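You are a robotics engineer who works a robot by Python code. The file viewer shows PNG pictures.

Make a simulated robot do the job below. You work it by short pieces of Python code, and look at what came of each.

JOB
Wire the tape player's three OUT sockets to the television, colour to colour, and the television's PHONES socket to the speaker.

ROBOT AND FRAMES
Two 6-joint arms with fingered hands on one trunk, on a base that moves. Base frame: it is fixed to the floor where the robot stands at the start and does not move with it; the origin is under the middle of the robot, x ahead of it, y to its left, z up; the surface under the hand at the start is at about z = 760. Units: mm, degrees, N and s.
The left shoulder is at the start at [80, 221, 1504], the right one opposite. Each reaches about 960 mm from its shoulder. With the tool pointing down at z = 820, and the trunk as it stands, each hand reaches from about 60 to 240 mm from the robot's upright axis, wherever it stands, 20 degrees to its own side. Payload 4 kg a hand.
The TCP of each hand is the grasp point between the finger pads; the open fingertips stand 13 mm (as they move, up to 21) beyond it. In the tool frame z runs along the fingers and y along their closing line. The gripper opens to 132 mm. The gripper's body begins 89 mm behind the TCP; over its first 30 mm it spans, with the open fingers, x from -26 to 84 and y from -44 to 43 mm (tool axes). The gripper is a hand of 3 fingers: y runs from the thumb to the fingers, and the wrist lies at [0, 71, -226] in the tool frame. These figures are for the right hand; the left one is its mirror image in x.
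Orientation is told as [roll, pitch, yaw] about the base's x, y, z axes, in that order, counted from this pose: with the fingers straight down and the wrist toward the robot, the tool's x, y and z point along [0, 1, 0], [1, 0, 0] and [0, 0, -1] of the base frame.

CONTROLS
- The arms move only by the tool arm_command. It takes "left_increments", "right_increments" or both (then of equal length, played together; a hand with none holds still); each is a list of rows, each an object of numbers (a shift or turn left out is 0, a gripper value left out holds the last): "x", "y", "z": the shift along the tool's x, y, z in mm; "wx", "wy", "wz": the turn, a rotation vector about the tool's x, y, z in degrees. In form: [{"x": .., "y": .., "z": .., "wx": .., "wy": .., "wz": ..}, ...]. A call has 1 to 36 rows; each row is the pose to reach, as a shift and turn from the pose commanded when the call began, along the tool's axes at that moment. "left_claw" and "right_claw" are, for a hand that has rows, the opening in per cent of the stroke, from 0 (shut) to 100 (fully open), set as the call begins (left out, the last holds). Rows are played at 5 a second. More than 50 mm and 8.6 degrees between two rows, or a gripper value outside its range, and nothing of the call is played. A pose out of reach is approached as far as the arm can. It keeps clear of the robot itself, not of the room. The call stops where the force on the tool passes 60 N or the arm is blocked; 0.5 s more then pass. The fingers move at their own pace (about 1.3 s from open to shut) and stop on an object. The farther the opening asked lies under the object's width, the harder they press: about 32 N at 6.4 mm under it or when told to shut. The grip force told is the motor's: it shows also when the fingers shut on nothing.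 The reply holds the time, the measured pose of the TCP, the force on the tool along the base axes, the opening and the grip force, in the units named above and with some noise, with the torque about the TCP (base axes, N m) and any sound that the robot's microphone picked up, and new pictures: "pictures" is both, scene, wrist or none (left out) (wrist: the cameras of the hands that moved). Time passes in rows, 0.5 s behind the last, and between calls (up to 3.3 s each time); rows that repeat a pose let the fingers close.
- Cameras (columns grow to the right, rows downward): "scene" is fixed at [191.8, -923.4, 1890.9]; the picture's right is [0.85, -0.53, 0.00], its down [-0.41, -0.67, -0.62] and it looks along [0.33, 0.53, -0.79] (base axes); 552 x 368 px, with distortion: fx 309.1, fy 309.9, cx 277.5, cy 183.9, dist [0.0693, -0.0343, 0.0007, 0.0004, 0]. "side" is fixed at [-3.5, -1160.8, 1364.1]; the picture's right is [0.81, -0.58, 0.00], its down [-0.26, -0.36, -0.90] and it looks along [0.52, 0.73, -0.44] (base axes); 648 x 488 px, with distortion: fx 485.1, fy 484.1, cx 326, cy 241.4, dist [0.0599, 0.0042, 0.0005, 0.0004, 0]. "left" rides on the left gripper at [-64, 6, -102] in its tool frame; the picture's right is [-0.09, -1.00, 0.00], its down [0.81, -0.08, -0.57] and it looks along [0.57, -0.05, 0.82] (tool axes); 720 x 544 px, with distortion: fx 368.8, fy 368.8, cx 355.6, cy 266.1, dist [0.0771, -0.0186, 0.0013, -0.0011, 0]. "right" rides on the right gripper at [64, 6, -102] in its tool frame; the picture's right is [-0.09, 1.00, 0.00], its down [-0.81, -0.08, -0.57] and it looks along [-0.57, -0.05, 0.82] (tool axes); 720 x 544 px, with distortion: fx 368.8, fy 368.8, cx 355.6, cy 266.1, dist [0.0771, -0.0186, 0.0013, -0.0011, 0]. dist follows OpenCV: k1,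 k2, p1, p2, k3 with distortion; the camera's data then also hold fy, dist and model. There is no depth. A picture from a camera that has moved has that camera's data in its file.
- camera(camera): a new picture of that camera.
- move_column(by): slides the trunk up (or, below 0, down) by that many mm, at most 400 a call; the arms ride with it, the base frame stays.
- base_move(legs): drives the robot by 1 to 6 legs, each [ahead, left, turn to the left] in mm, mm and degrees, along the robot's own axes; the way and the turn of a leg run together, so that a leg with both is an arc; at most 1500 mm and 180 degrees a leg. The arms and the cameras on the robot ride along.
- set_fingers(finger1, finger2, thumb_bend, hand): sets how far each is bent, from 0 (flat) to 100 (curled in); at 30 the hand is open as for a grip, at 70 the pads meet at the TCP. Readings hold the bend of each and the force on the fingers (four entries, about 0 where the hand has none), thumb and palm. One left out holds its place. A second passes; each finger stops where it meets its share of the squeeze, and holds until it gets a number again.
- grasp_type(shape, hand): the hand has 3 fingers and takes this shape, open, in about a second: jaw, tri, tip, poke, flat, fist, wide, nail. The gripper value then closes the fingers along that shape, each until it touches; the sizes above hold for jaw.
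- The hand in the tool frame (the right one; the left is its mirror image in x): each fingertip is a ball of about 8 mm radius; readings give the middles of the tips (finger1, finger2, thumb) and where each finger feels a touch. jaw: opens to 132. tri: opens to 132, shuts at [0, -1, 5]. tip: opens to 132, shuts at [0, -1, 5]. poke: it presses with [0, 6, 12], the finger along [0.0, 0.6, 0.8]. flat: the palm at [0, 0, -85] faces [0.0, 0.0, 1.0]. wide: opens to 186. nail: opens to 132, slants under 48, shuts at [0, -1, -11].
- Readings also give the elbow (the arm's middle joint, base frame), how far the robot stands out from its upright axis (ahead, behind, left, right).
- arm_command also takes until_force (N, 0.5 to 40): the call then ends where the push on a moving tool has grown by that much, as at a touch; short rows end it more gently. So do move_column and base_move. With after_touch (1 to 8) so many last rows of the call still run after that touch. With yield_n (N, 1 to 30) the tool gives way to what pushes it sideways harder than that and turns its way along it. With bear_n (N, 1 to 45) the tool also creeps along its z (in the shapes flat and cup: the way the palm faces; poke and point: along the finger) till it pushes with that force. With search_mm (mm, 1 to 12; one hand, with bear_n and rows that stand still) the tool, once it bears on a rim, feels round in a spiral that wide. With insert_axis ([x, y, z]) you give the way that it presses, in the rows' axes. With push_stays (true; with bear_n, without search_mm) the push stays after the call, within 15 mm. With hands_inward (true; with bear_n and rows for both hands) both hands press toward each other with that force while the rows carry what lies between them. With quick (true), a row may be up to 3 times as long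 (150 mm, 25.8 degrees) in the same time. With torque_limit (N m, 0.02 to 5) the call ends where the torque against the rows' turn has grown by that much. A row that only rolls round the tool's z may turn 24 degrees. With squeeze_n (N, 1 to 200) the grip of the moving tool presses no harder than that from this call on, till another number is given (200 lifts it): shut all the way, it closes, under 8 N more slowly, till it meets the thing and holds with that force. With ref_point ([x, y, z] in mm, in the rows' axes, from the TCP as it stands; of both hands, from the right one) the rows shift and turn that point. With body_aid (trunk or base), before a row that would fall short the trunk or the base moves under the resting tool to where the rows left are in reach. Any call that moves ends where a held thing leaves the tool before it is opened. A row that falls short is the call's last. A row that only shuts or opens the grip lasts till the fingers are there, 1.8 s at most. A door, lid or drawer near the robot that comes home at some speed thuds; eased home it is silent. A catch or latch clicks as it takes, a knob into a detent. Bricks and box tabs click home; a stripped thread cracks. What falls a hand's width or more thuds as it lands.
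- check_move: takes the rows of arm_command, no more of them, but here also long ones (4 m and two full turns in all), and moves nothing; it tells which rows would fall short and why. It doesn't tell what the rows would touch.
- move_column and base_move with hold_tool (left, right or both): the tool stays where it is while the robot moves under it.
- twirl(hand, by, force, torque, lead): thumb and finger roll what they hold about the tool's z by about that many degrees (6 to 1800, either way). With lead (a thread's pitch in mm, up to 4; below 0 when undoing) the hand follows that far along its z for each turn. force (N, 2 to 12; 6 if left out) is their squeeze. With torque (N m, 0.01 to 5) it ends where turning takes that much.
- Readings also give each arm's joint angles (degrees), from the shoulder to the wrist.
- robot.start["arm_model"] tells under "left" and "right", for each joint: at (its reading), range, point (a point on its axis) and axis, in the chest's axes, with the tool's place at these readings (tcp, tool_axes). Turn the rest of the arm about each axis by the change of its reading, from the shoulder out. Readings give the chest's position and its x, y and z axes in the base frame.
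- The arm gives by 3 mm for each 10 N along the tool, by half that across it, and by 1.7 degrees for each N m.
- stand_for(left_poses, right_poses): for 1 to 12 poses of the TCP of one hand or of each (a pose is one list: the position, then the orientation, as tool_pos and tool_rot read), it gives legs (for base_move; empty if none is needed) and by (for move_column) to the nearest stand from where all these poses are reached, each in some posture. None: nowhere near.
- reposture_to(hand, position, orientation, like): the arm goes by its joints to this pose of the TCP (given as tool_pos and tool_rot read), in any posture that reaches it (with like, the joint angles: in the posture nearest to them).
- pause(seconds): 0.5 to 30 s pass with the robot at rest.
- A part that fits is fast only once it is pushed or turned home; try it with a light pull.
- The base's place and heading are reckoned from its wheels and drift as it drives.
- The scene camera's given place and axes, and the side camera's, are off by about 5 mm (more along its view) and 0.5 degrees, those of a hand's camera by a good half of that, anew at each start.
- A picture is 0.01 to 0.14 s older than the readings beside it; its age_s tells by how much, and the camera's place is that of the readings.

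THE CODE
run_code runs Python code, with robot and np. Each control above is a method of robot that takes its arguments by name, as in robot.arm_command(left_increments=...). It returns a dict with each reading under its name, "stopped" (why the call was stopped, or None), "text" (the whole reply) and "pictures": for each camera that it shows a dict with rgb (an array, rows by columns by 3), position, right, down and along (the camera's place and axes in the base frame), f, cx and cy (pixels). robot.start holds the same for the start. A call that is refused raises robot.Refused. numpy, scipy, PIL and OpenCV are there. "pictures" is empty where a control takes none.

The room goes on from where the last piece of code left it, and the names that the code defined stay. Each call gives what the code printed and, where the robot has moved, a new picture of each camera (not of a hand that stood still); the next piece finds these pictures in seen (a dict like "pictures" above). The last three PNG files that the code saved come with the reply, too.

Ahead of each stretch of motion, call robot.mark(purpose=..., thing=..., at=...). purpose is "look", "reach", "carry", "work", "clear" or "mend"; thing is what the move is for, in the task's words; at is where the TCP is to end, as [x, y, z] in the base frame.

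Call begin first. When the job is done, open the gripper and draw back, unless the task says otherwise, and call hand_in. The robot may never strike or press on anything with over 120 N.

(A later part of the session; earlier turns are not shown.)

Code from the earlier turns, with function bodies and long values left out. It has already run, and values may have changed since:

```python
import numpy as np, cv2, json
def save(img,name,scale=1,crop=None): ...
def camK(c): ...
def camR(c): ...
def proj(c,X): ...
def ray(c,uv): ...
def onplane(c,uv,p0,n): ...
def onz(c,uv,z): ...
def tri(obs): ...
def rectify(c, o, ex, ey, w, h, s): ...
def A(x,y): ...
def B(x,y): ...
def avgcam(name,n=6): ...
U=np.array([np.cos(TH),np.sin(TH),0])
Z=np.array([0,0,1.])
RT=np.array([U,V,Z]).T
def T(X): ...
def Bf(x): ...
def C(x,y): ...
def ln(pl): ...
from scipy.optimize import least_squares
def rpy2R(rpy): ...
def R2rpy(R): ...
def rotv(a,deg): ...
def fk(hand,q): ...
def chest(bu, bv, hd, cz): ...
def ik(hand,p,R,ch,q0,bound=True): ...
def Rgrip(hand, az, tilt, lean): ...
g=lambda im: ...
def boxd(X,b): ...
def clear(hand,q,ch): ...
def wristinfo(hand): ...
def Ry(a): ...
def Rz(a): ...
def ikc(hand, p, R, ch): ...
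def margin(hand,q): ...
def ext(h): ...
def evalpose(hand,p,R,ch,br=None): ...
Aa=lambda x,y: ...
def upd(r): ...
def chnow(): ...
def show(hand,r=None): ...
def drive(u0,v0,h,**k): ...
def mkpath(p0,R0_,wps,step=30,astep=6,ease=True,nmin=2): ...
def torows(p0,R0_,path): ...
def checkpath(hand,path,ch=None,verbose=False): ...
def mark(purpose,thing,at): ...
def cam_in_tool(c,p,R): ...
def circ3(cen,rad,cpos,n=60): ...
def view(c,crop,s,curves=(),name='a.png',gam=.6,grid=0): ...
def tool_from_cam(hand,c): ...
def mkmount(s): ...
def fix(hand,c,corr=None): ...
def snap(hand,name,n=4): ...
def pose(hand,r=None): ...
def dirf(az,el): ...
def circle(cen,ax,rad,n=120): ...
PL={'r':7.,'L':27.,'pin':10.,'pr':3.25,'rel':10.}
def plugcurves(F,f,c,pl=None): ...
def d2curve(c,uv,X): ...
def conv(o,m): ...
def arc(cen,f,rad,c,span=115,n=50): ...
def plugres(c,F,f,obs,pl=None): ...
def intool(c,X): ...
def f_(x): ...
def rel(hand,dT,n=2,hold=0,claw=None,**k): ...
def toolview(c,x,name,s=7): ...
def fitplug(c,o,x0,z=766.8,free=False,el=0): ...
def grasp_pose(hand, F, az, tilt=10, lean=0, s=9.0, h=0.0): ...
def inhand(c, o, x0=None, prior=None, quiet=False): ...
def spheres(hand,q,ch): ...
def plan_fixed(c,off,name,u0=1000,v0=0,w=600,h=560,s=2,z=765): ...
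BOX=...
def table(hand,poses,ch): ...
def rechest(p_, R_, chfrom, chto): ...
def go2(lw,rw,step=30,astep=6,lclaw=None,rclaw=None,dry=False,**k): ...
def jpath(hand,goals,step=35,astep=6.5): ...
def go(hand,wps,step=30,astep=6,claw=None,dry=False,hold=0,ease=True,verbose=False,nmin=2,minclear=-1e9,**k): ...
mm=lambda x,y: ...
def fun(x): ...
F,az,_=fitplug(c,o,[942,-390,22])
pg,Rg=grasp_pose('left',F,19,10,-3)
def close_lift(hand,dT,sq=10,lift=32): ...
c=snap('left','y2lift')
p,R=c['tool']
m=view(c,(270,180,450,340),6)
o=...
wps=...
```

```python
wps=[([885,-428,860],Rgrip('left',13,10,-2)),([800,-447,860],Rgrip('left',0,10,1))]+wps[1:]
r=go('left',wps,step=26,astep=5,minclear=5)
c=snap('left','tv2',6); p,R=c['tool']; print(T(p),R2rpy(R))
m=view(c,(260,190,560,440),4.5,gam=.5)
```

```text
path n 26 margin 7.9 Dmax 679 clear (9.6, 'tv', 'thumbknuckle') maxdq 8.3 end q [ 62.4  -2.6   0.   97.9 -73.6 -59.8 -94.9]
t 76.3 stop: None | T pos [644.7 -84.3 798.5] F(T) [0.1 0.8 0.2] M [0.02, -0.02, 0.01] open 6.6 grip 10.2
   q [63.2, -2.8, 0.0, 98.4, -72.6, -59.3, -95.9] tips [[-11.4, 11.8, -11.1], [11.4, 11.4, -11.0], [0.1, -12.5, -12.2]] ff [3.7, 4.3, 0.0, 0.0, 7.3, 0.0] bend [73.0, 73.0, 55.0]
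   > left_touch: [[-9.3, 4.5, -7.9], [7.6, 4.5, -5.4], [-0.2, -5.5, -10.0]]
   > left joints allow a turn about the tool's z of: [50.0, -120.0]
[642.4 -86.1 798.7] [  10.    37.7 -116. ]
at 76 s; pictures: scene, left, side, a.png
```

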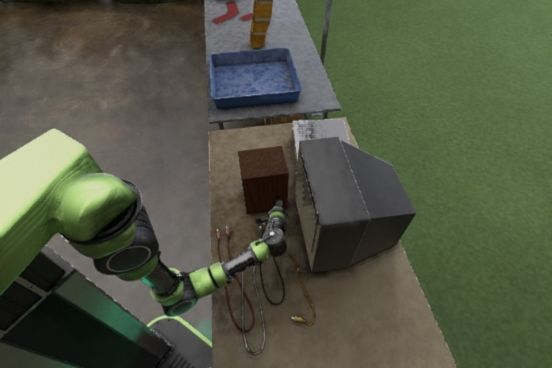

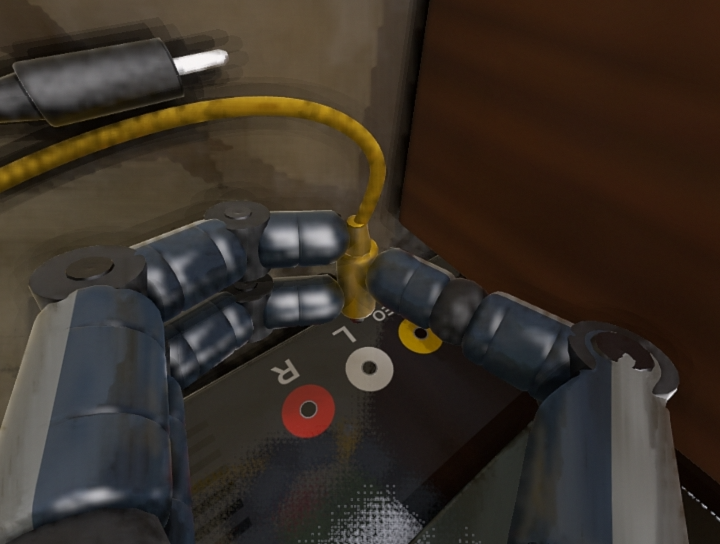

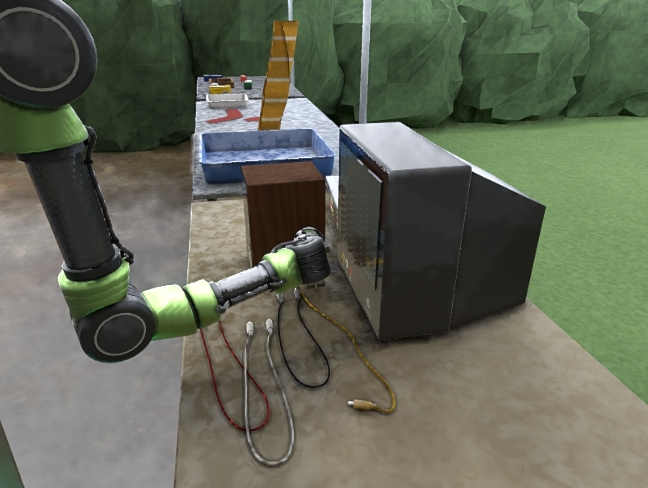

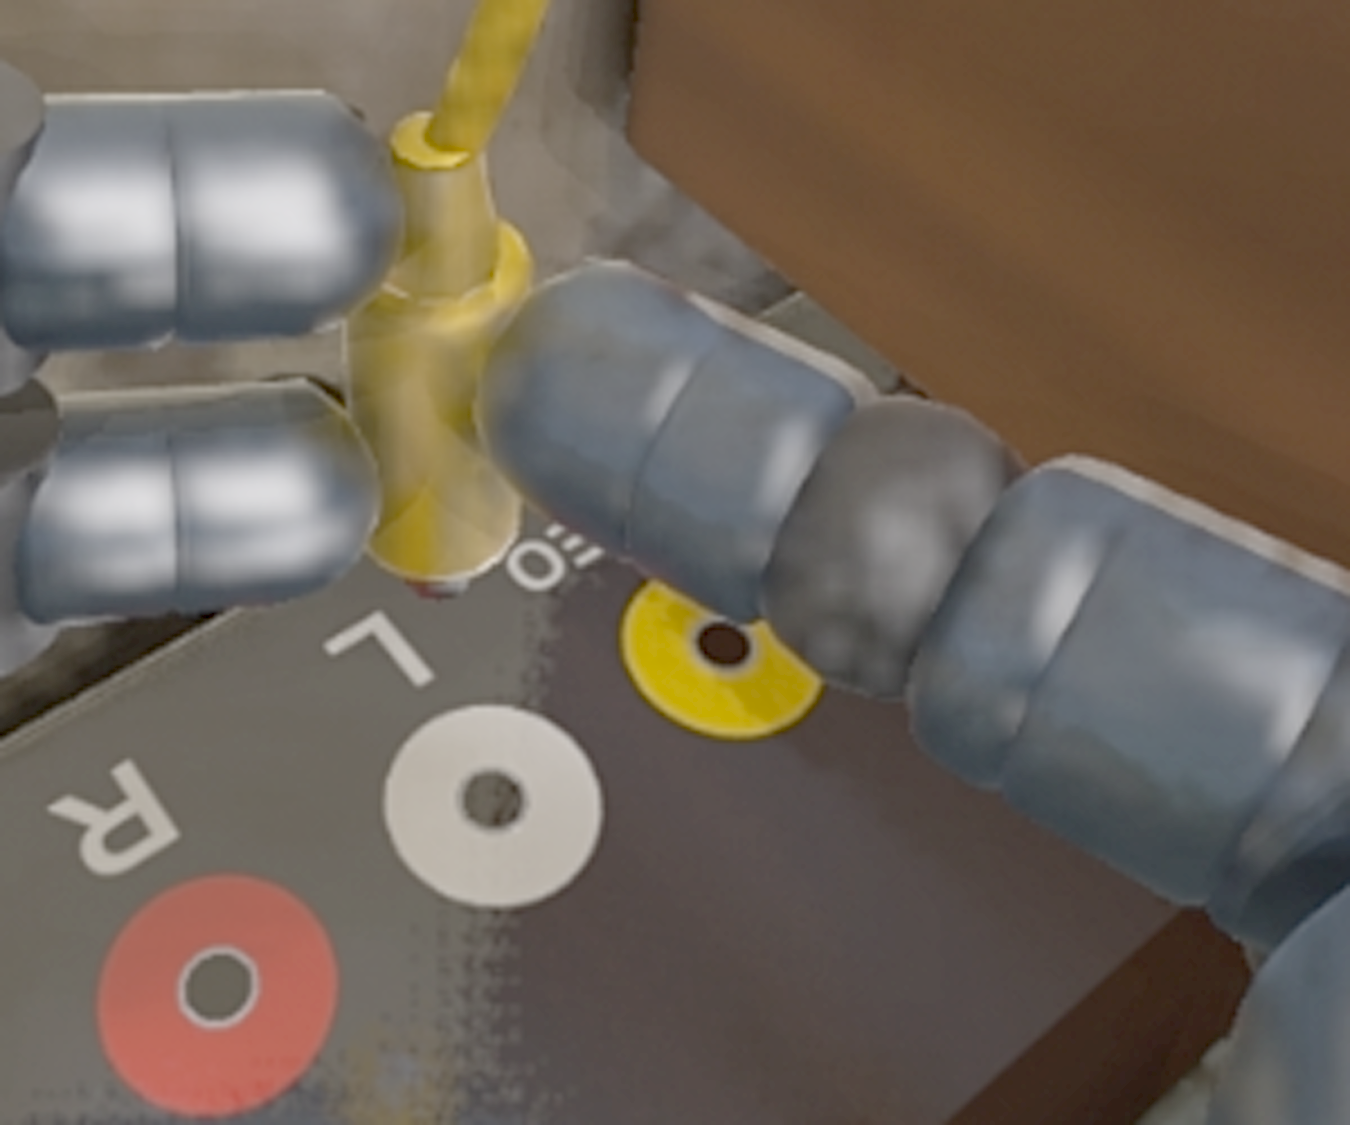

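```python
print('cam',T(c['position']))
for z in (760.3,764,768):
    print(z,'tv edge',T(onz(c,[m(0,742),m(240,608),m(760,317),m(802,292),(186,396)],z)).tolist().__repr__()[:0],T(onz(c,[m(0,742),m(240,608),m(760,317),m(802,292)],z))[:,:2].round(1).tolist(),'spk',T(onz(c,[(429,0),(415,100),m(627,140)],z))[:,:2].round(1).tolist())
print('black',T(onz(c,[(174,67),(228,57),(27,95)],766.8)))
holes={'r':m(218,987),'w':m(492,799),'y':m(724,645)}
for uf in (728,732,736):
    X={k:T(onplane(c,v,U*uf,U))[0] for k,v in holes.items()}; ring=T(onplane(c,[m(384,803),m(603,806),m(490,704),m(497,908)],U*uf,U))
    print(uf,X,'ring %.1f %.1f'%(np.linalg.norm(ring[0]-ring[1]),np.linalg.norm(ring[2]-ring[3])))
m3=view(c,(270,180,450,340),6)
view(c,(0,0,720,300),2,name='b.png',gam=.45)
```

```text
cam [ 556.4 -141.4  867.3]
760.3 tv edge  [[734.5, -115.7], [734.5, -82.8], [733.6, 8.9], [733.1, 17.6]] spk [[586.7, -30.7], [619.1, -29.4], [683.0, -26.5]]
764 tv edge  [[728.3, -116.5], [728.3, -84.8], [727.4, 3.7], [726.9, 12.1]] spk [[585.7, -34.5], [616.9, -33.3], [678.7, -30.5]]
768 tv edge  [[721.7, -117.5], [721.6, -87.0], [720.8, -1.9], [720.3, 6.2]] spk [[584.5, -38.7], [614.6, -37.5], [673.9, -34.8]]
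black [[ 591.1 -118.2  766.8]
 [ 590.8 -105.   766.8]
 [ 592.4 -146.6  766.8]]
728 {'r': array([ 728. , -110.9,  802.3]), 'w': array([728., -75., 802.]), 'y': array([728. , -39.1, 802. ])} ring 24.7 24.7
732 {'r': array([ 732. , -110.2,  800.8]), 'w': array([732. , -73.5, 800.5]), 'y': array([732. , -36.8, 800.5])} ring 25.3 25.3
736 {'r': array([ 736. , -109.5,  799.3]), 'w': array([736. , -71.9, 799. ]), 'y': array([736. , -34.4, 799. ])} ring 25.8 25.9
at 76 s; pictures: a.png, b.png
```

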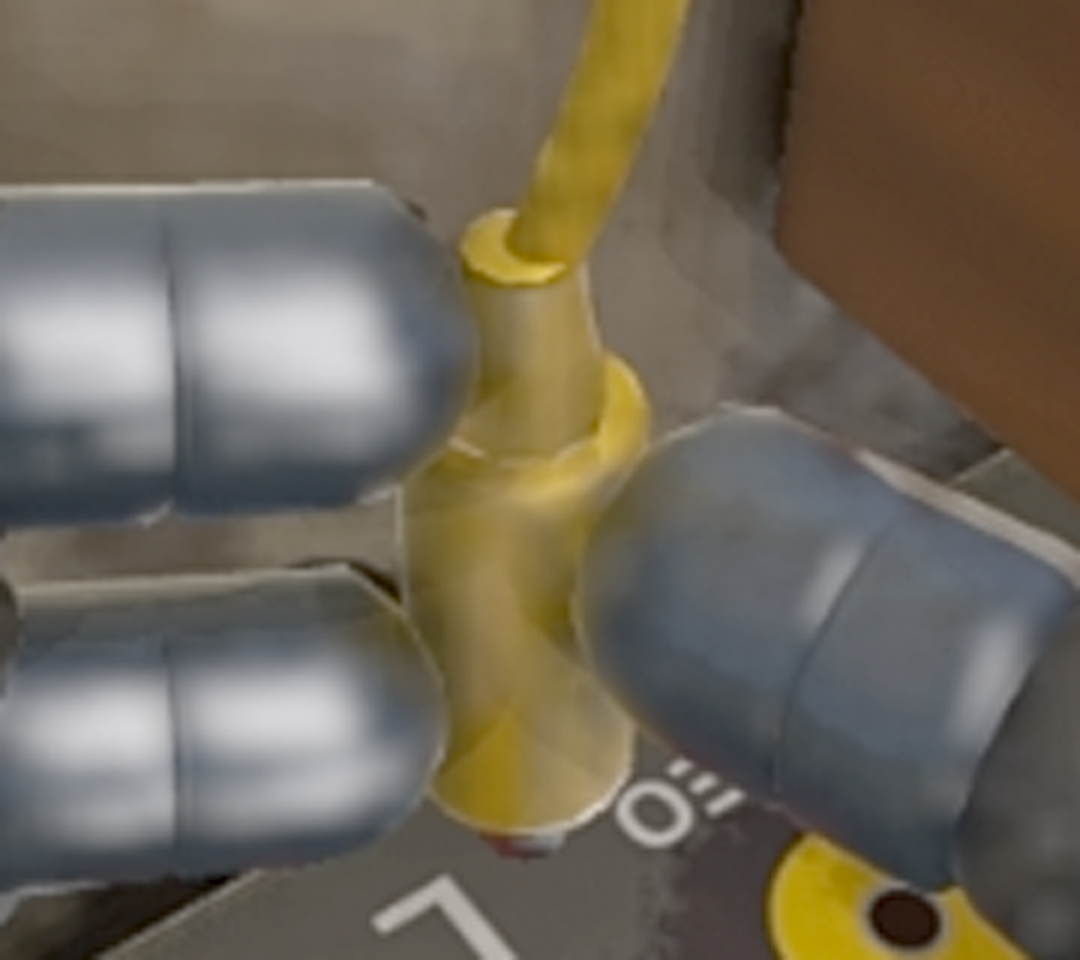

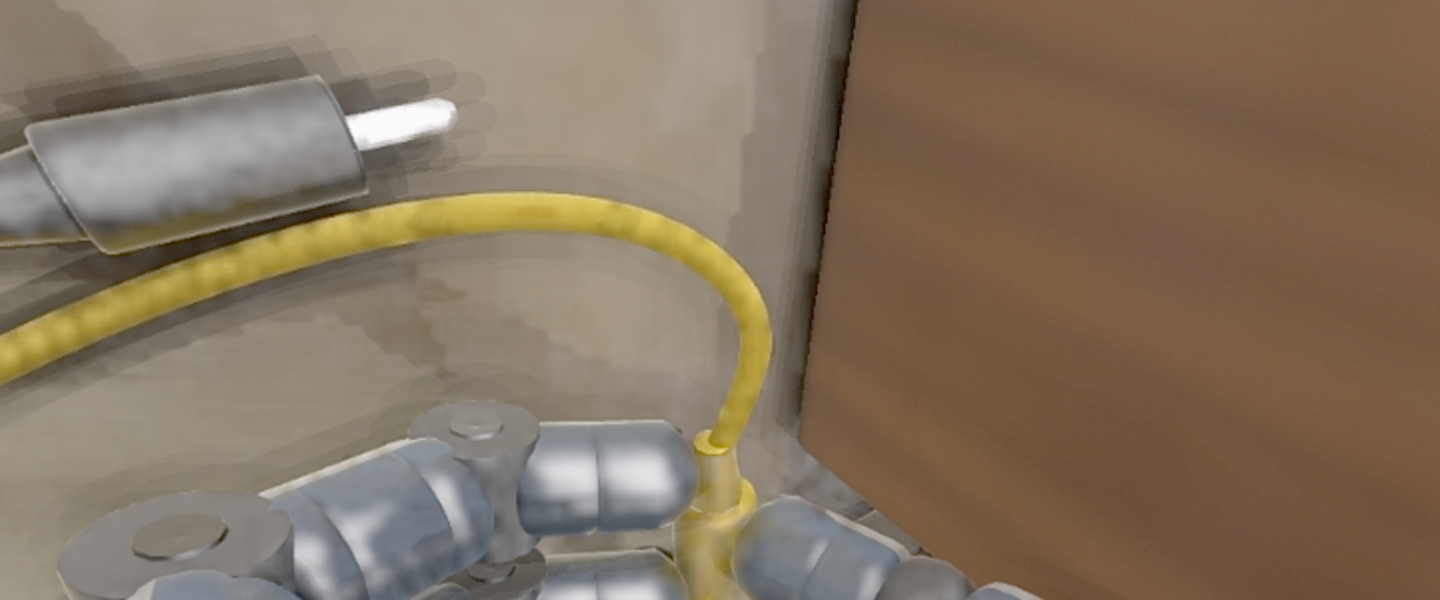

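```python
o=conv({'S':[(650,410),(400,510),(404,580),(633,745)],'F':[(430,795),(465,822),(515,833),(570,824),(618,790)],'E':[(470,265),(500,283),(540,284),(572,268)],'T':[(522,858)]},m3)
Fh,fh=inhand(c,o,x0=[22,-2,-1,-5,9]); Fh,fh=inhand(c,o,x0=[22,-2,-1,-5,9],prior=(-5.5,1.,9.5,2))
view(c,(270,180,450,340),6,plugcurves(p+R@Fh,R@fh,c))
def spheres(hand,q,ch):
    p,R,pts=fk(hand,q); cp,cR=ch
    w=lambda x:T(cR@x+cp)
    sh,el,wr=w(pts[1]),w(pts[3]),w(pts[5]); p=w(p); R=RT.T@cR@R
    S_=[]
    for t in np.linspace(0,1,8): S_.append((sh+(el-sh)*t,65,'upper'))
    for t in np.linspace(0.15,.85,8): S_.append((el+(wr-el)*t,50 if t<.4 else 40,'fore'))
    S_.append((wr,50,'wrist'))
    s=1 if hand=='right' else -1
    L=[([0,35,-183],33,'cuff'),([0,10,-150],32,'neck'),([0,17,-112],28,'body'),([0,-17,-112],28,'body'),([s*68,6,-105],18,'cam'),([0,-57,-50],12,'thumbknuckle'),([0,-33,-25],10,'thumbdip'),([0,-42,-72],12,'thumbprox')]
    for x in (12,-12): L+=[([x,55,-50],11,'knuckle'),([x,36,-19],9.5,'dip'),([x,42,-72],12,'prox')]
    for loc,r,n in L: S_.append((p+R@np.array(loc),r,n))
    return S_
def ins_pose(hand,sock,naz,Fh,fh,lean,gap,el=0):
    # TCP pose that puts the plug on the socket's axis, its front face 'gap' mm from the panel
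    n=dirf(naz,el); R=Rgrip(hand,naz,10,lean); a=R@fh; w=np.cross(a,n)
    R=rotv(w,np.degrees(np.arcsin(np.linalg.norm(w))))@R
    return T(Bf(sock)-n*gap-R@Fh),R
OFF=np.array([-8,18,0.]); BOX['spk']=([515,-48,760],[691,102,996])
SY=np.array([723,-42,803.8])
for lean in (48,55,60):
    table('left',[('%d gap %d'%(lean,gp),*ins_pose('left',SY,0.5,Fh,fh,lean,gp)) for gp in (35,11,0)],chnow())
```

```text
in hand F [20.  -2.3 -2.9] yaw -5.3 pitch 11.3 zc -6.9 sd [0.7 0.1 0.8 0.2 0.6] maxres 0.74 tip [29.8 -3.2 -0.9]
in hand F [20.6 -2.3 -2.3] yaw -5.3 pitch 10.9 zc -6.3 sd [0.6 0.1 0.6 0.2 0.5] maxres 0.89 tip [30.4 -3.2 -0.4]
   48 gap 35 [ 64.4   3.3   0.   85.8 -88.3 -55.3 -86.7] m 43 D 577 (-4.4, 'spk', 'thumbdip')
   48 gap 11 [ 63.2   6.8   0.   81.5 -88.8 -56.6 -85.8] m 44 D 593 (-3.3, 'spk', 'thumbknuckle')
   48 gap 0 [ 62.6   8.5   0.   79.4 -89.  -57.1 -85.3] m 44 D 600 (5.0, 'tv', 'dip')
   55 gap 35 [ 63.1   3.4   0.   81.4 -99.3 -57.5 -78.5] m 44 D 593 (0.2, 'spk', 'thumbdip')
   55 gap 11 [ 61.9   7.    0.   77.  -99.5 -58.8 -77.8] m 45 D 609 (2.3, 'spk', 'thumbdip')
   55 gap 0 [ 61.4   8.7   0.   74.8 -99.7 -59.3 -77.4] m 46 D 616 (5.1, 'tv', 'dip')
   60 gap 35 [  62.4    3.8    0.    77.6 -106.7  -59.8  -72.9] m 45 D 606 (3.5, 'spk', 'thumbdip')
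   60 gap 11 [  61.2    7.5    0.    73.1 -106.8  -61.2  -72.4] m 46 D 621 (5.2, 'spk', 'thumbdip')
   60 gap 0 [  60.8    9.2    0.    70.9 -106.9  -61.8  -72. ] m 46 D 628 (5.2, 'tv', 'dip')
at 76 s; pictures: a.png
```

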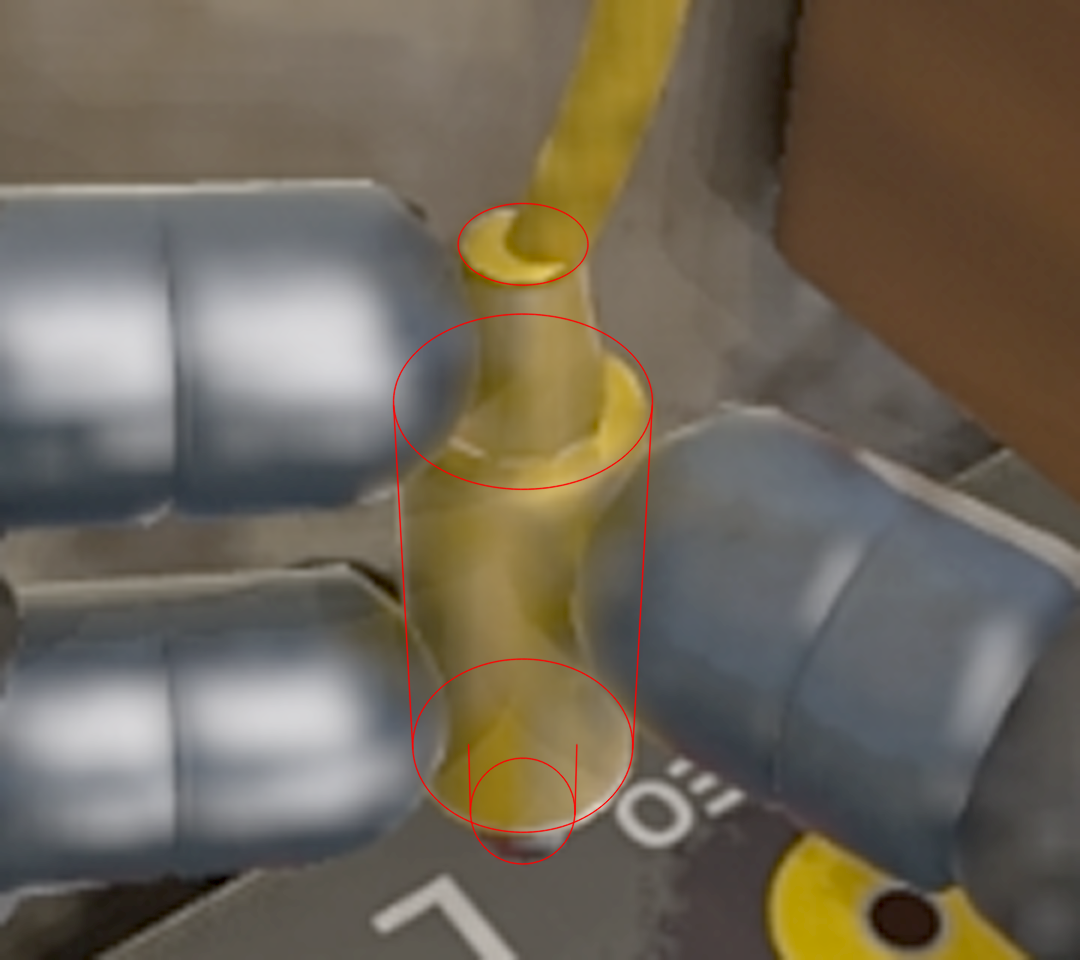

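```python
pi_,Ri=ins_pose('left',SY+[0,-7,0],0.5,Fh,fh,57,31)
r=go('left',[(pi_,Ri)],step=12,astep=3.5,minclear=3)
c=snap('left','tv3',6); p,R=c['tool']; print(T(p),R2rpy(R))
def sockcurves(Sk,naz,col=(0,255,0),rr=12): return [(circle(Bf(Sk),dirf(naz,0),rr),col),(circle(Bf(Sk),dirf(naz,0),3.6),col)]
m=view(c,(200,200,470,480),4,sum([sockcurves(SY+[0,-35*i,0],0.5) for i in range(3)],[]),gam=.5)
```

```text
path n 8 margin 44.9 Dmax 599 clear (8.5, 'spk', 'thumbdip') maxdq 4.5 end q [  61.7    3.7    0.    79.7 -102.   -59.4  -76.5]
t 78.5 stop: None | T pos [675.1 -41.7 801.7] F(T) [-0.8  0.  -0.6] M [-0.01, 0.03, 0.0] open 6.6 grip 10.1
   q [62.5, 3.7, 0.0, 80.1, -101.7, -58.9, -76.9] tips [[-11.4, 11.8, -11.1], [11.4, 11.4, -11.0], [0.1, -12.5, -12.2]] ff [3.6, 4.3, 0.0, 0.0, 7.4, 0.0] bend [73.0, 73.0, 55.0]
   > left_touch: [[-8.6, 5.4, -6.9], [7.8, 5.3, -4.4], [-0.8, -6.7, -9.8]]
   > left joints allow a turn about the tool's z of: [50.0, -280.0]
[672.7 -43.3 802.1] [   3.1   56.8 -121.5]
at 78 s; pictures: scene, left, side, a.png
```

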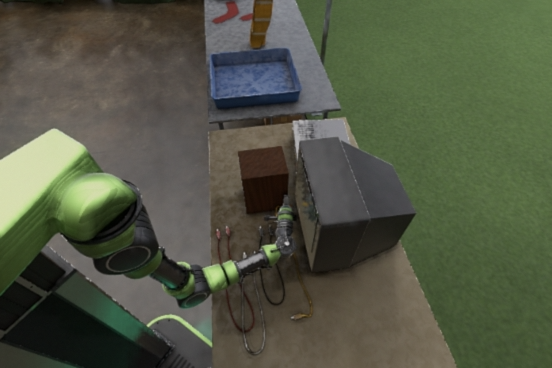

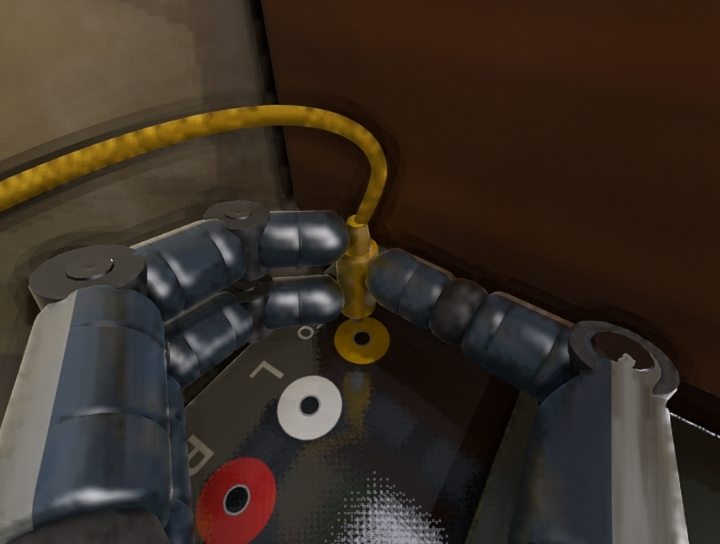

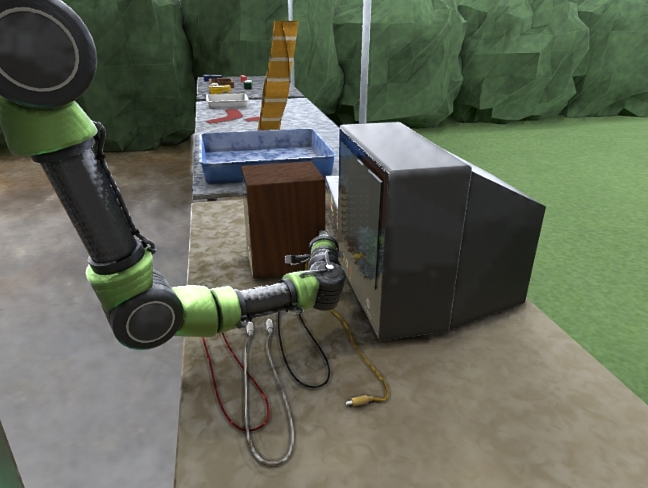

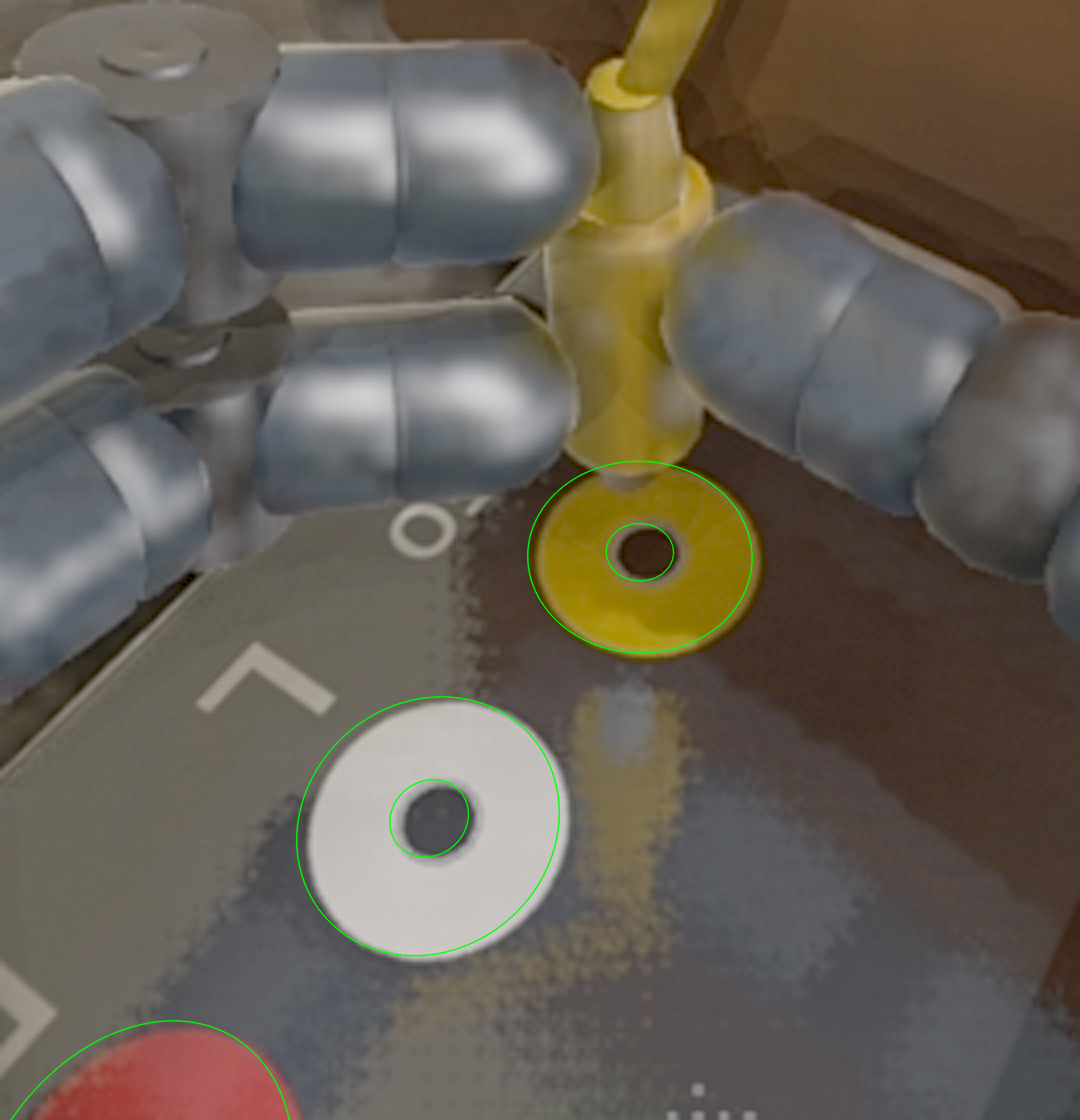

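```python
def fitrow(c,pts,S0,naz,sp=35.):
    # pts: {index to the right of the first socket: pixel}
    l=np.cross(Z,dirf(naz,0))
    f=lambda x:np.concatenate([proj(c,Bf(x)-l*sp*i)[0]-np.array(q) for i,q in pts.items()])
    s=least_squares(f,S0); print('socket',s.x,'res',np.round(s.fun,1).tolist()); return s.x
SY=fitrow(c,{0:m(648,555),1:m(439,821),2:(236.5,499.3)},SY,0.5)
mark('work','yellow plug into the television',ins_pose('left',SY,0.5,Fh,fh,57,0)[0])
pi_,Ri=ins_pose('left',SY,0.5,Fh,fh,57,13.5)
r=go('left',[(pi_,Ri)],step=6,astep=3.5,ease=False,until_force=3)
c=snap('left','tv4',6); p,R=c['tool']; print(T(p),R2rpy(R),pi_)
m=view(c,(230,200,430,440),5,sum([sockcurves(SY+[0,-35*i,0],0.5) for i in range(3)],[])+plugcurves(p+R@Fh,R@fh,c),gam=.5)
```

```text
socket [723.3 -41.6 804.7] res [-0.0, -0.2, 0.0, 0.2, -0.0, -0.1]
path n 4 margin 45.2 Dmax 611 clear (2.1, 'spk', 'thumbdip') maxdq 1.3 end q [  61.8    6.7    0.    76.2 -102.3  -59.5  -75.9]
t 79.9 stop: None | T pos [691.5 -36.7 798.5] F(T) [1. 1. 0.] M [-0.01, -0.03, 0.0] open 6.6 grip 10.0
   q [62.6, 6.6, 0.0, 76.4, -102.4, -58.5, -75.8] tips [[-11.4, 11.8, -11.1], [11.4, 11.4, -11.0], [0.1, -12.5, -12.2]] ff [3.7, 4.3, 0.0, 0.0, 7.2, 0.0] bend [73.0, 73.0, 55.0]
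   > left_touch: [[-9.0, 4.4, -7.2], [8.5, 4.7, -5.4], [-0.2, -6.3, -9.7]]
   > left joints allow a turn about the tool's z of: [50.0, -280.0]
[691.5 -36.8 801.2] [   2.8   56.8 -122.2] [689.9 -37.1 800.9]
at 80 s; pictures: scene, left, side, a.png
```

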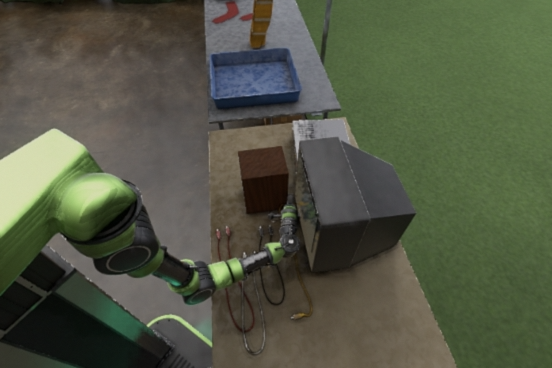

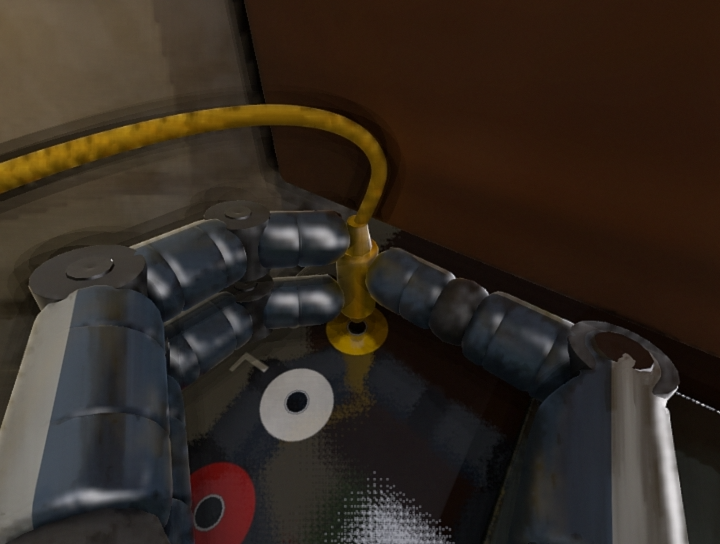

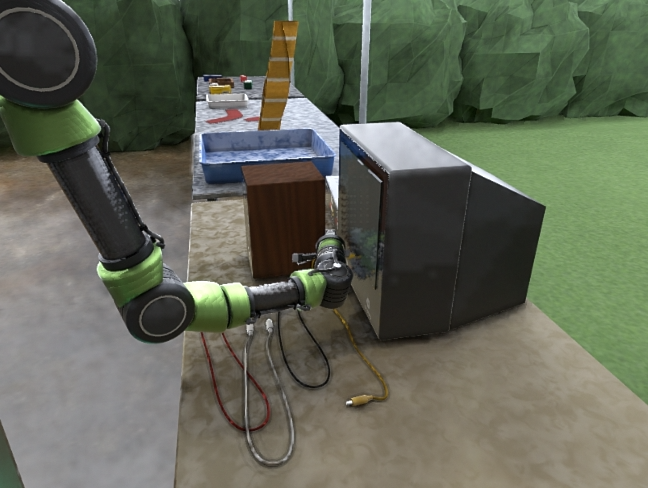

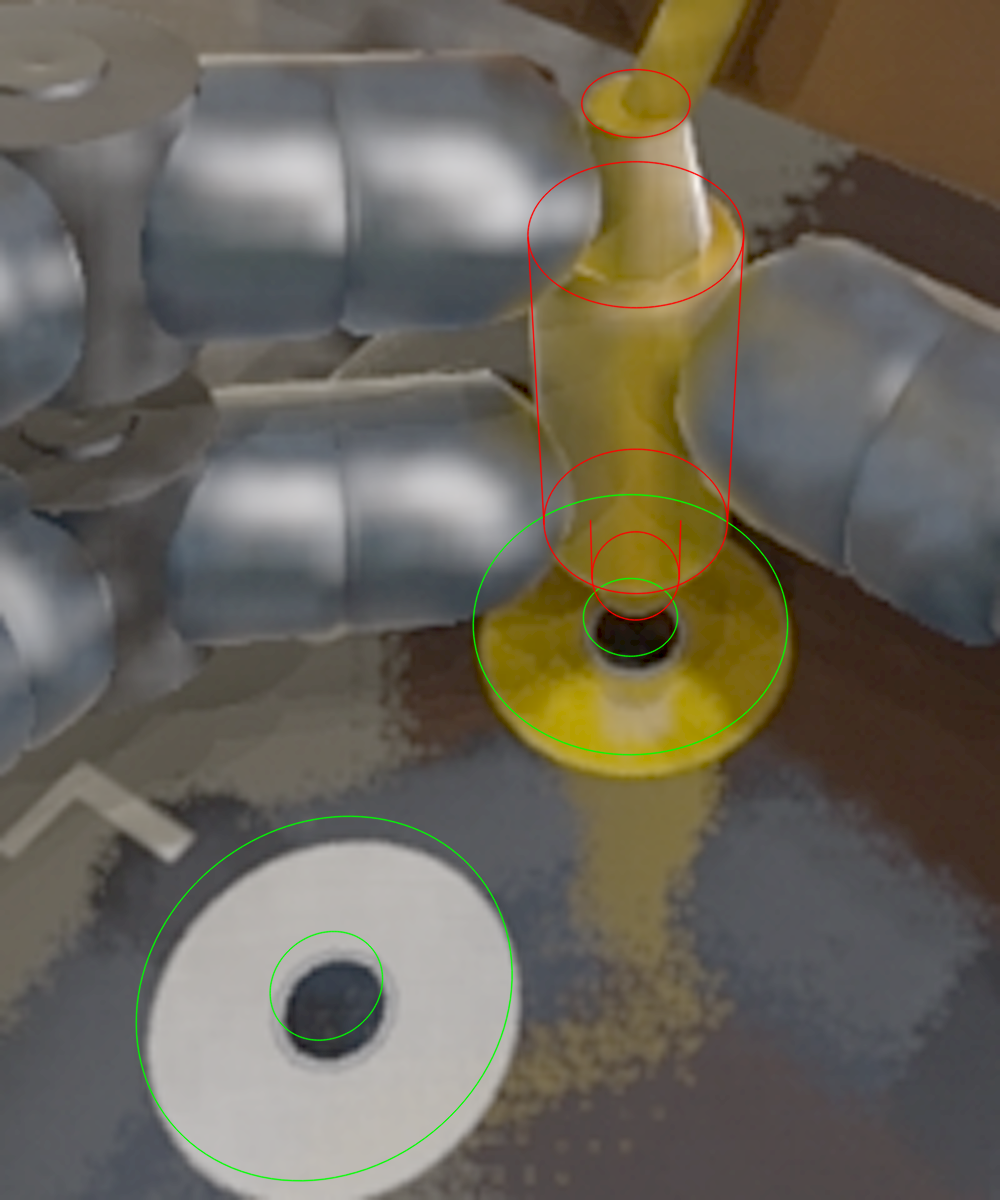

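```python
SY=fitrow(c,{0:m(636,637),1:m(335,1009),2:(208.5,512.3)},SY,0.5)
def offset(c,Fh,fh,Sk,naz):
    p,R=c['tool']; tip=p+R@(Fh+fh*PL['pin']); n=dirf(naz,0); l=np.cross(Z,n); d=tip-Bf(Sk); a=R@fh
    print('tip rel socket: along %.1f left %.1f up %.1f | axis yaw %.1f pitch %.1f'%(d@n,d@l,d[2],np.degrees(np.arcsin(a@l)),np.degrees(np.arcsin(a[2]))))
    return np.array([d@n,d@l,d[2]])
d=offset(c,Fh,fh,SY,0.5)
for F2 in ([22.3,-2.3,-1.0],[20,-2.3,-3.0]): offset(c,np.array(F2),fh,SY,0.5)
```

```text
socket [724.5 -42.2 805.7] res [0.3, 0.0, 0.1, 0.4, -0.3, -0.3]
tip rel socket: along -3.0 left 0.8 up -0.8 | axis yaw -0.1 pitch -0.0
tip rel socket: along -1.1 left 1.5 up -1.5 | axis yaw -0.1 pitch -0.0
tip rel socket: along -3.7 left 0.4 up -0.4 | axis yaw -0.1 pitch -0.0
at 80 s; pictures: none, as the robot has not moved
```

```python
def push(hand,naz,lat,dist,step=1.5,**k):
    p0,R=pose(hand); n=dirf(naz,0); l=np.cross(Z,n); o=l*lat[0]+Z*lat[1]
    N=max(1,int(np.ceil(abs(dist)/step))); path=[(p0+o+n*dist*(i+1)/N,R) for i in range(N)]
    if np.linalg.norm(o)>.3: path=[(p0+o,R)]+path
    r=upd(robot.arm_command(**{hand+'_increments':torows(p0,R,path)},**k)); show(hand); return r
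r=push('left',0.5,(-0.9,0.9),16,until_force=5)
c=snap('left','tv5',6); p,R=c['tool']; print(T(p),R2rpy(R))
m=view(c,(230,200,430,440),5,sum([sockcurves(SY+[0,-35*i,0],0.5) for i in range(3)],[])+plugcurves(p+R@Fh,R@fh,c),gam=.5)
d=offset(c,Fh,fh,SY,0.5)
```

```text
t 82.2 stop: stopped in row 9 (left hand): the force on the tool changed by as much as was asked; the commanded pose now lies on the row's line, as far along as the tool got | T pos [699.  -37.9 800.5] F(T) [-0.3  0.1  0.9] M [-0.01, -0.08, 0.0] open 6.7 grip 10.0
   q [62.0, 7.4, 0.0, 75.5, -102.3, -59.1, -75.8] tips [[-12.4, 9.5, -11.4], [11.9, 10.5, -10.6], [0.1, -12.5, -12.2]] ff [4.1, 4.0, 0.0, 0.0, 8.1, 0.0] bend [73.0, 73.0, 55.0]
   > left_touch: [[-8.9, 5.1, -6.2], [6.7, 4.9, -4.2], [-0.1, -6.0, -9.8]]
   > left joints allow a turn about the tool's z of: [50.0, -280.0]
   > stopped in row 9 (left hand): the force on the tool changed by as much as was asked; the commanded pose now lies on the row's line, as far along as the tool got
[698.1 -39.1 801.2] [   3.    56.9 -122.1]
tip rel socket: along 3.5 left -1.6 up -0.7 | axis yaw -0.1 pitch 0.1
at 82 s; pictures: scene, left, side, a.png
```

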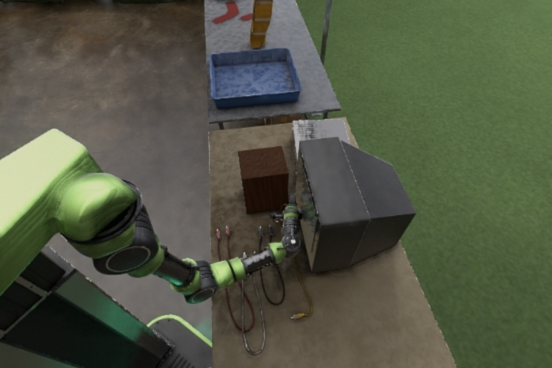

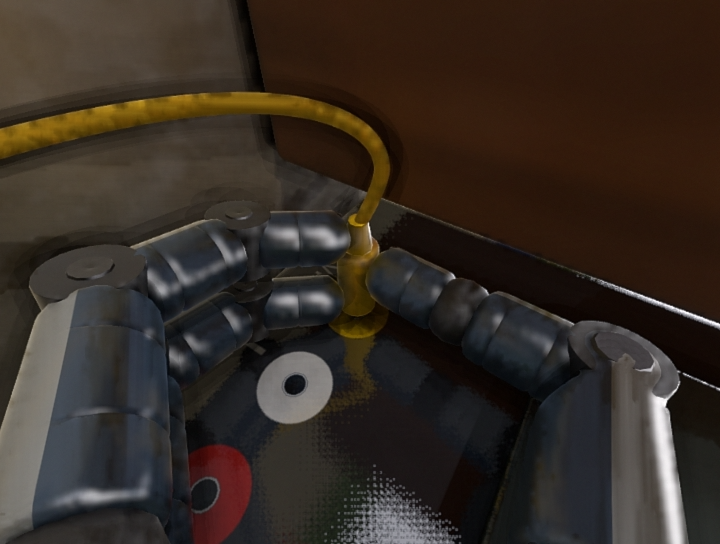

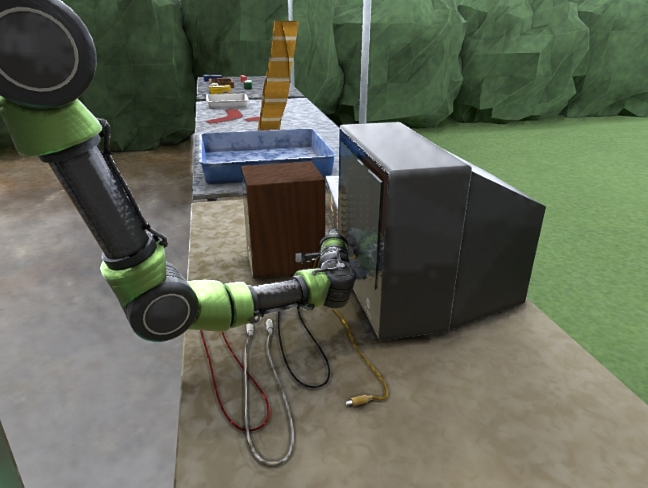

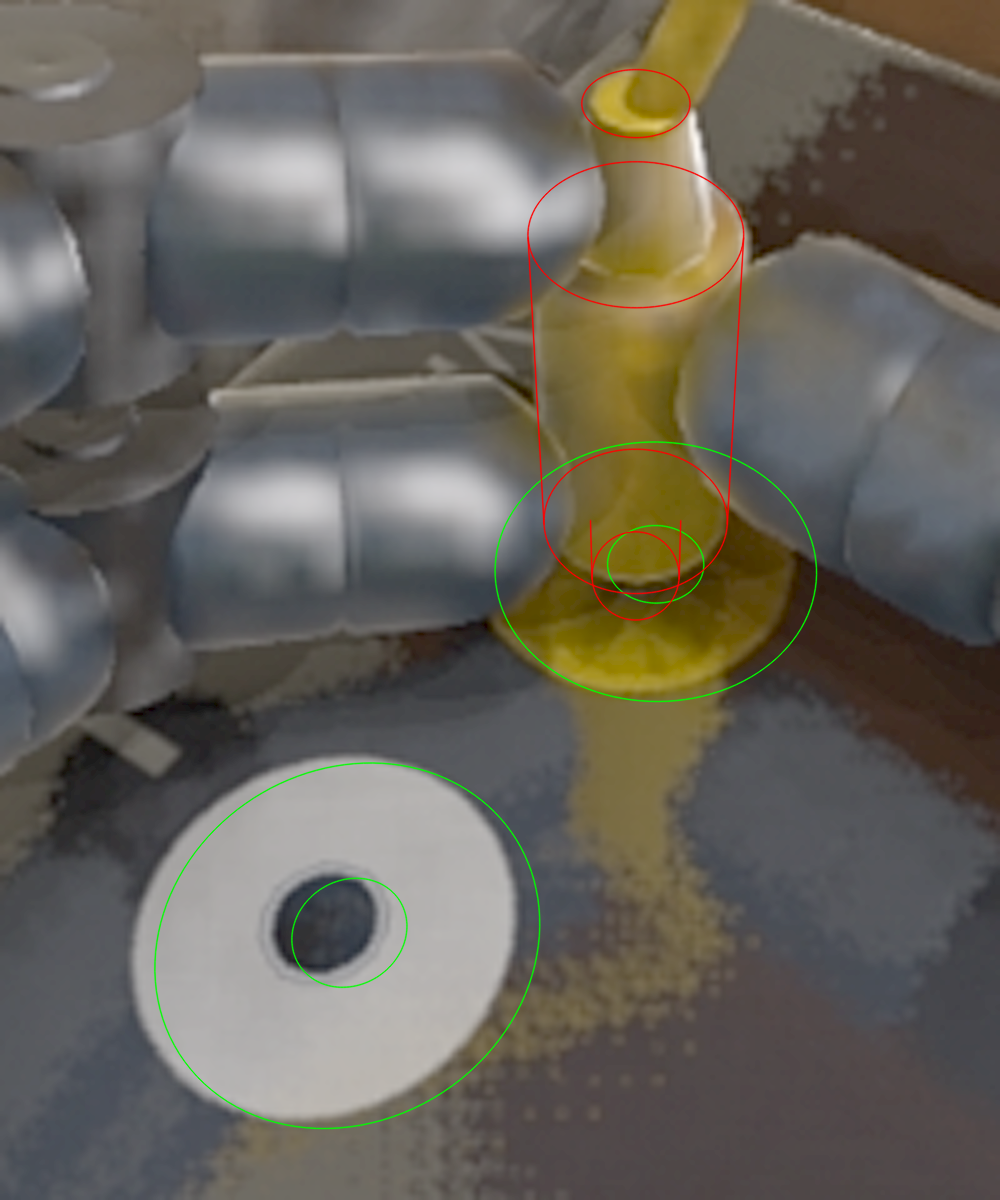

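```python
SY=fitrow(c,{1:m(325,923),2:(204.3,494.7)},SY,0.5); d=offset(c,Fh,fh,SY,0.5)
r=push('left',0.5,(0,0),13,step=1.2,until_force=14,squeeze_n=16)
c=snap('left','tv6',6); p,R=c['tool']; print(T(p),R2rpy(R))
m=view(c,(170,200,430,520),3.6,plugcurves(p+R@Fh,R@fh,c),gam=.5)
```

```text
socket [724.1 -42.7 804.4] res [0.6, 0.5, -0.5, -0.4]
tip rel socket: along 3.9 left -1.1 up 0.6 | axis yaw -0.1 pitch 0.1
t 84.7 stop: None | T pos [705.8 -37.4 800.2] F(T) [-11.8  -0.7  -0.6] M [0.02, -0.09, -0.07] open 6.9 grip 16.0
   q [61.6, 8.8, 0.0, 73.6, -102.4, -59.7, -75.6] tips [[-12.1, 11.1, -10.6], [11.6, 11.0, -10.9], [0.2, -9.5, -14.8]] ff [9.5, 6.9, 0.1, 0.0, 12.4, 0.0] bend [73.0, 73.0, 56.0]
   > left_touch: [[-9.0, 6.0, -8.7], [8.1, 5.2, -4.1], [1.4, -6.3, -8.6]]
   > left joints allow a turn about the tool's z of: [50.0, -280.0]
   > heard: snap
[705.3 -37.9 800.6] [   2.6   56.7 -122.2]
at 85 s; pictures: scene, left, side, a.png
```

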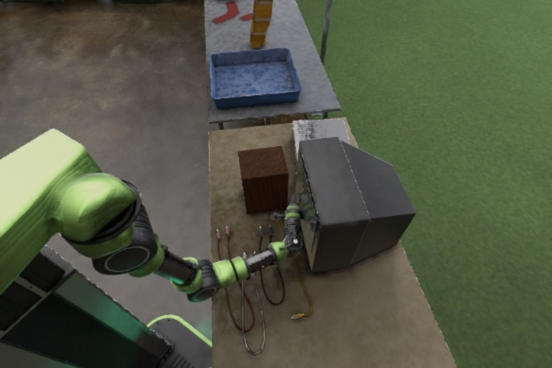

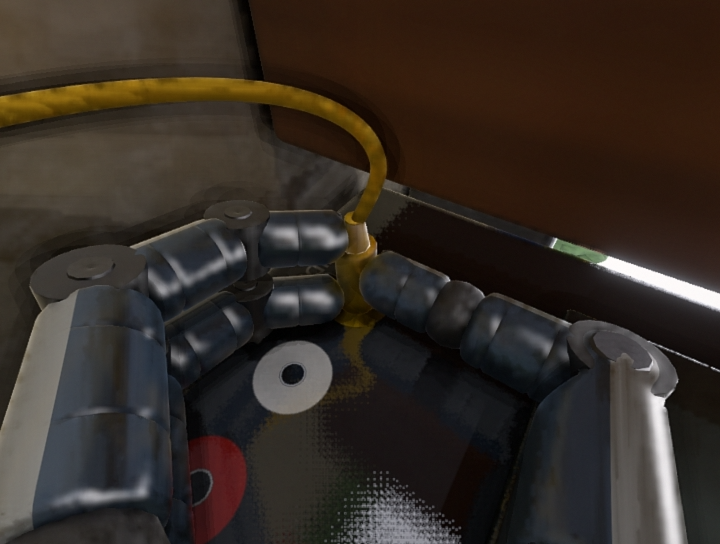

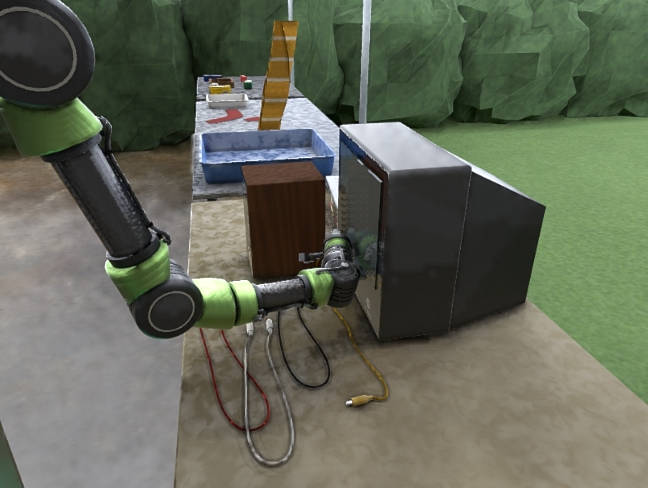

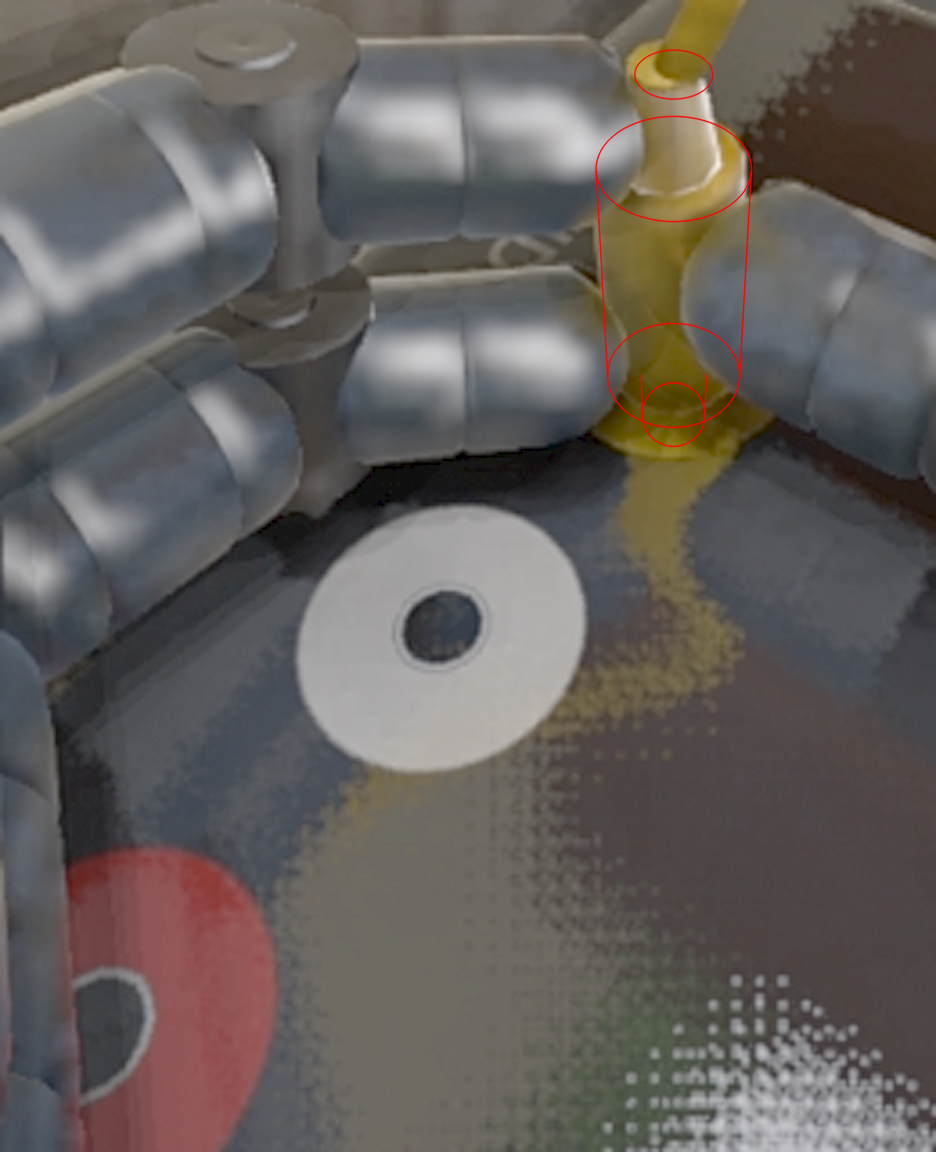

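```python
r=rel('left',[-7.0,0,0],n=4,hold=2)
```

```text
t 86.2 stop: None | T pos [703.6 -38.  800.1] F(T) [ 1.5 -0.1  0.2] M [-0.0, -0.08, 0.04] open 5.7 grip 10.8
   q [61.8, 8.3, 0.0, 74.5, -102.3, -59.3, -75.8] tips [[-12.0, 11.1, -9.3], [11.2, 11.5, -10.2], [-0.2, -10.1, -13.3]] ff [4.8, 4.8, 0.0, 0.0, 8.8, 0.0] bend [73.0, 73.0, 56.0]
   > left_mean force: [0.16, -0.39, 0.62]
   > left_touch: [[-10.3, 5.2, -6.8], [7.9, 4.6, -3.2], [0.2, -5.1, -10.3]]
   > right_mean force: [-0.02, 0.01, 0.41]
   > left joints allow a turn about the tool's z of: [50.0, -280.0]
at 86 s; pictures: scene, side
```

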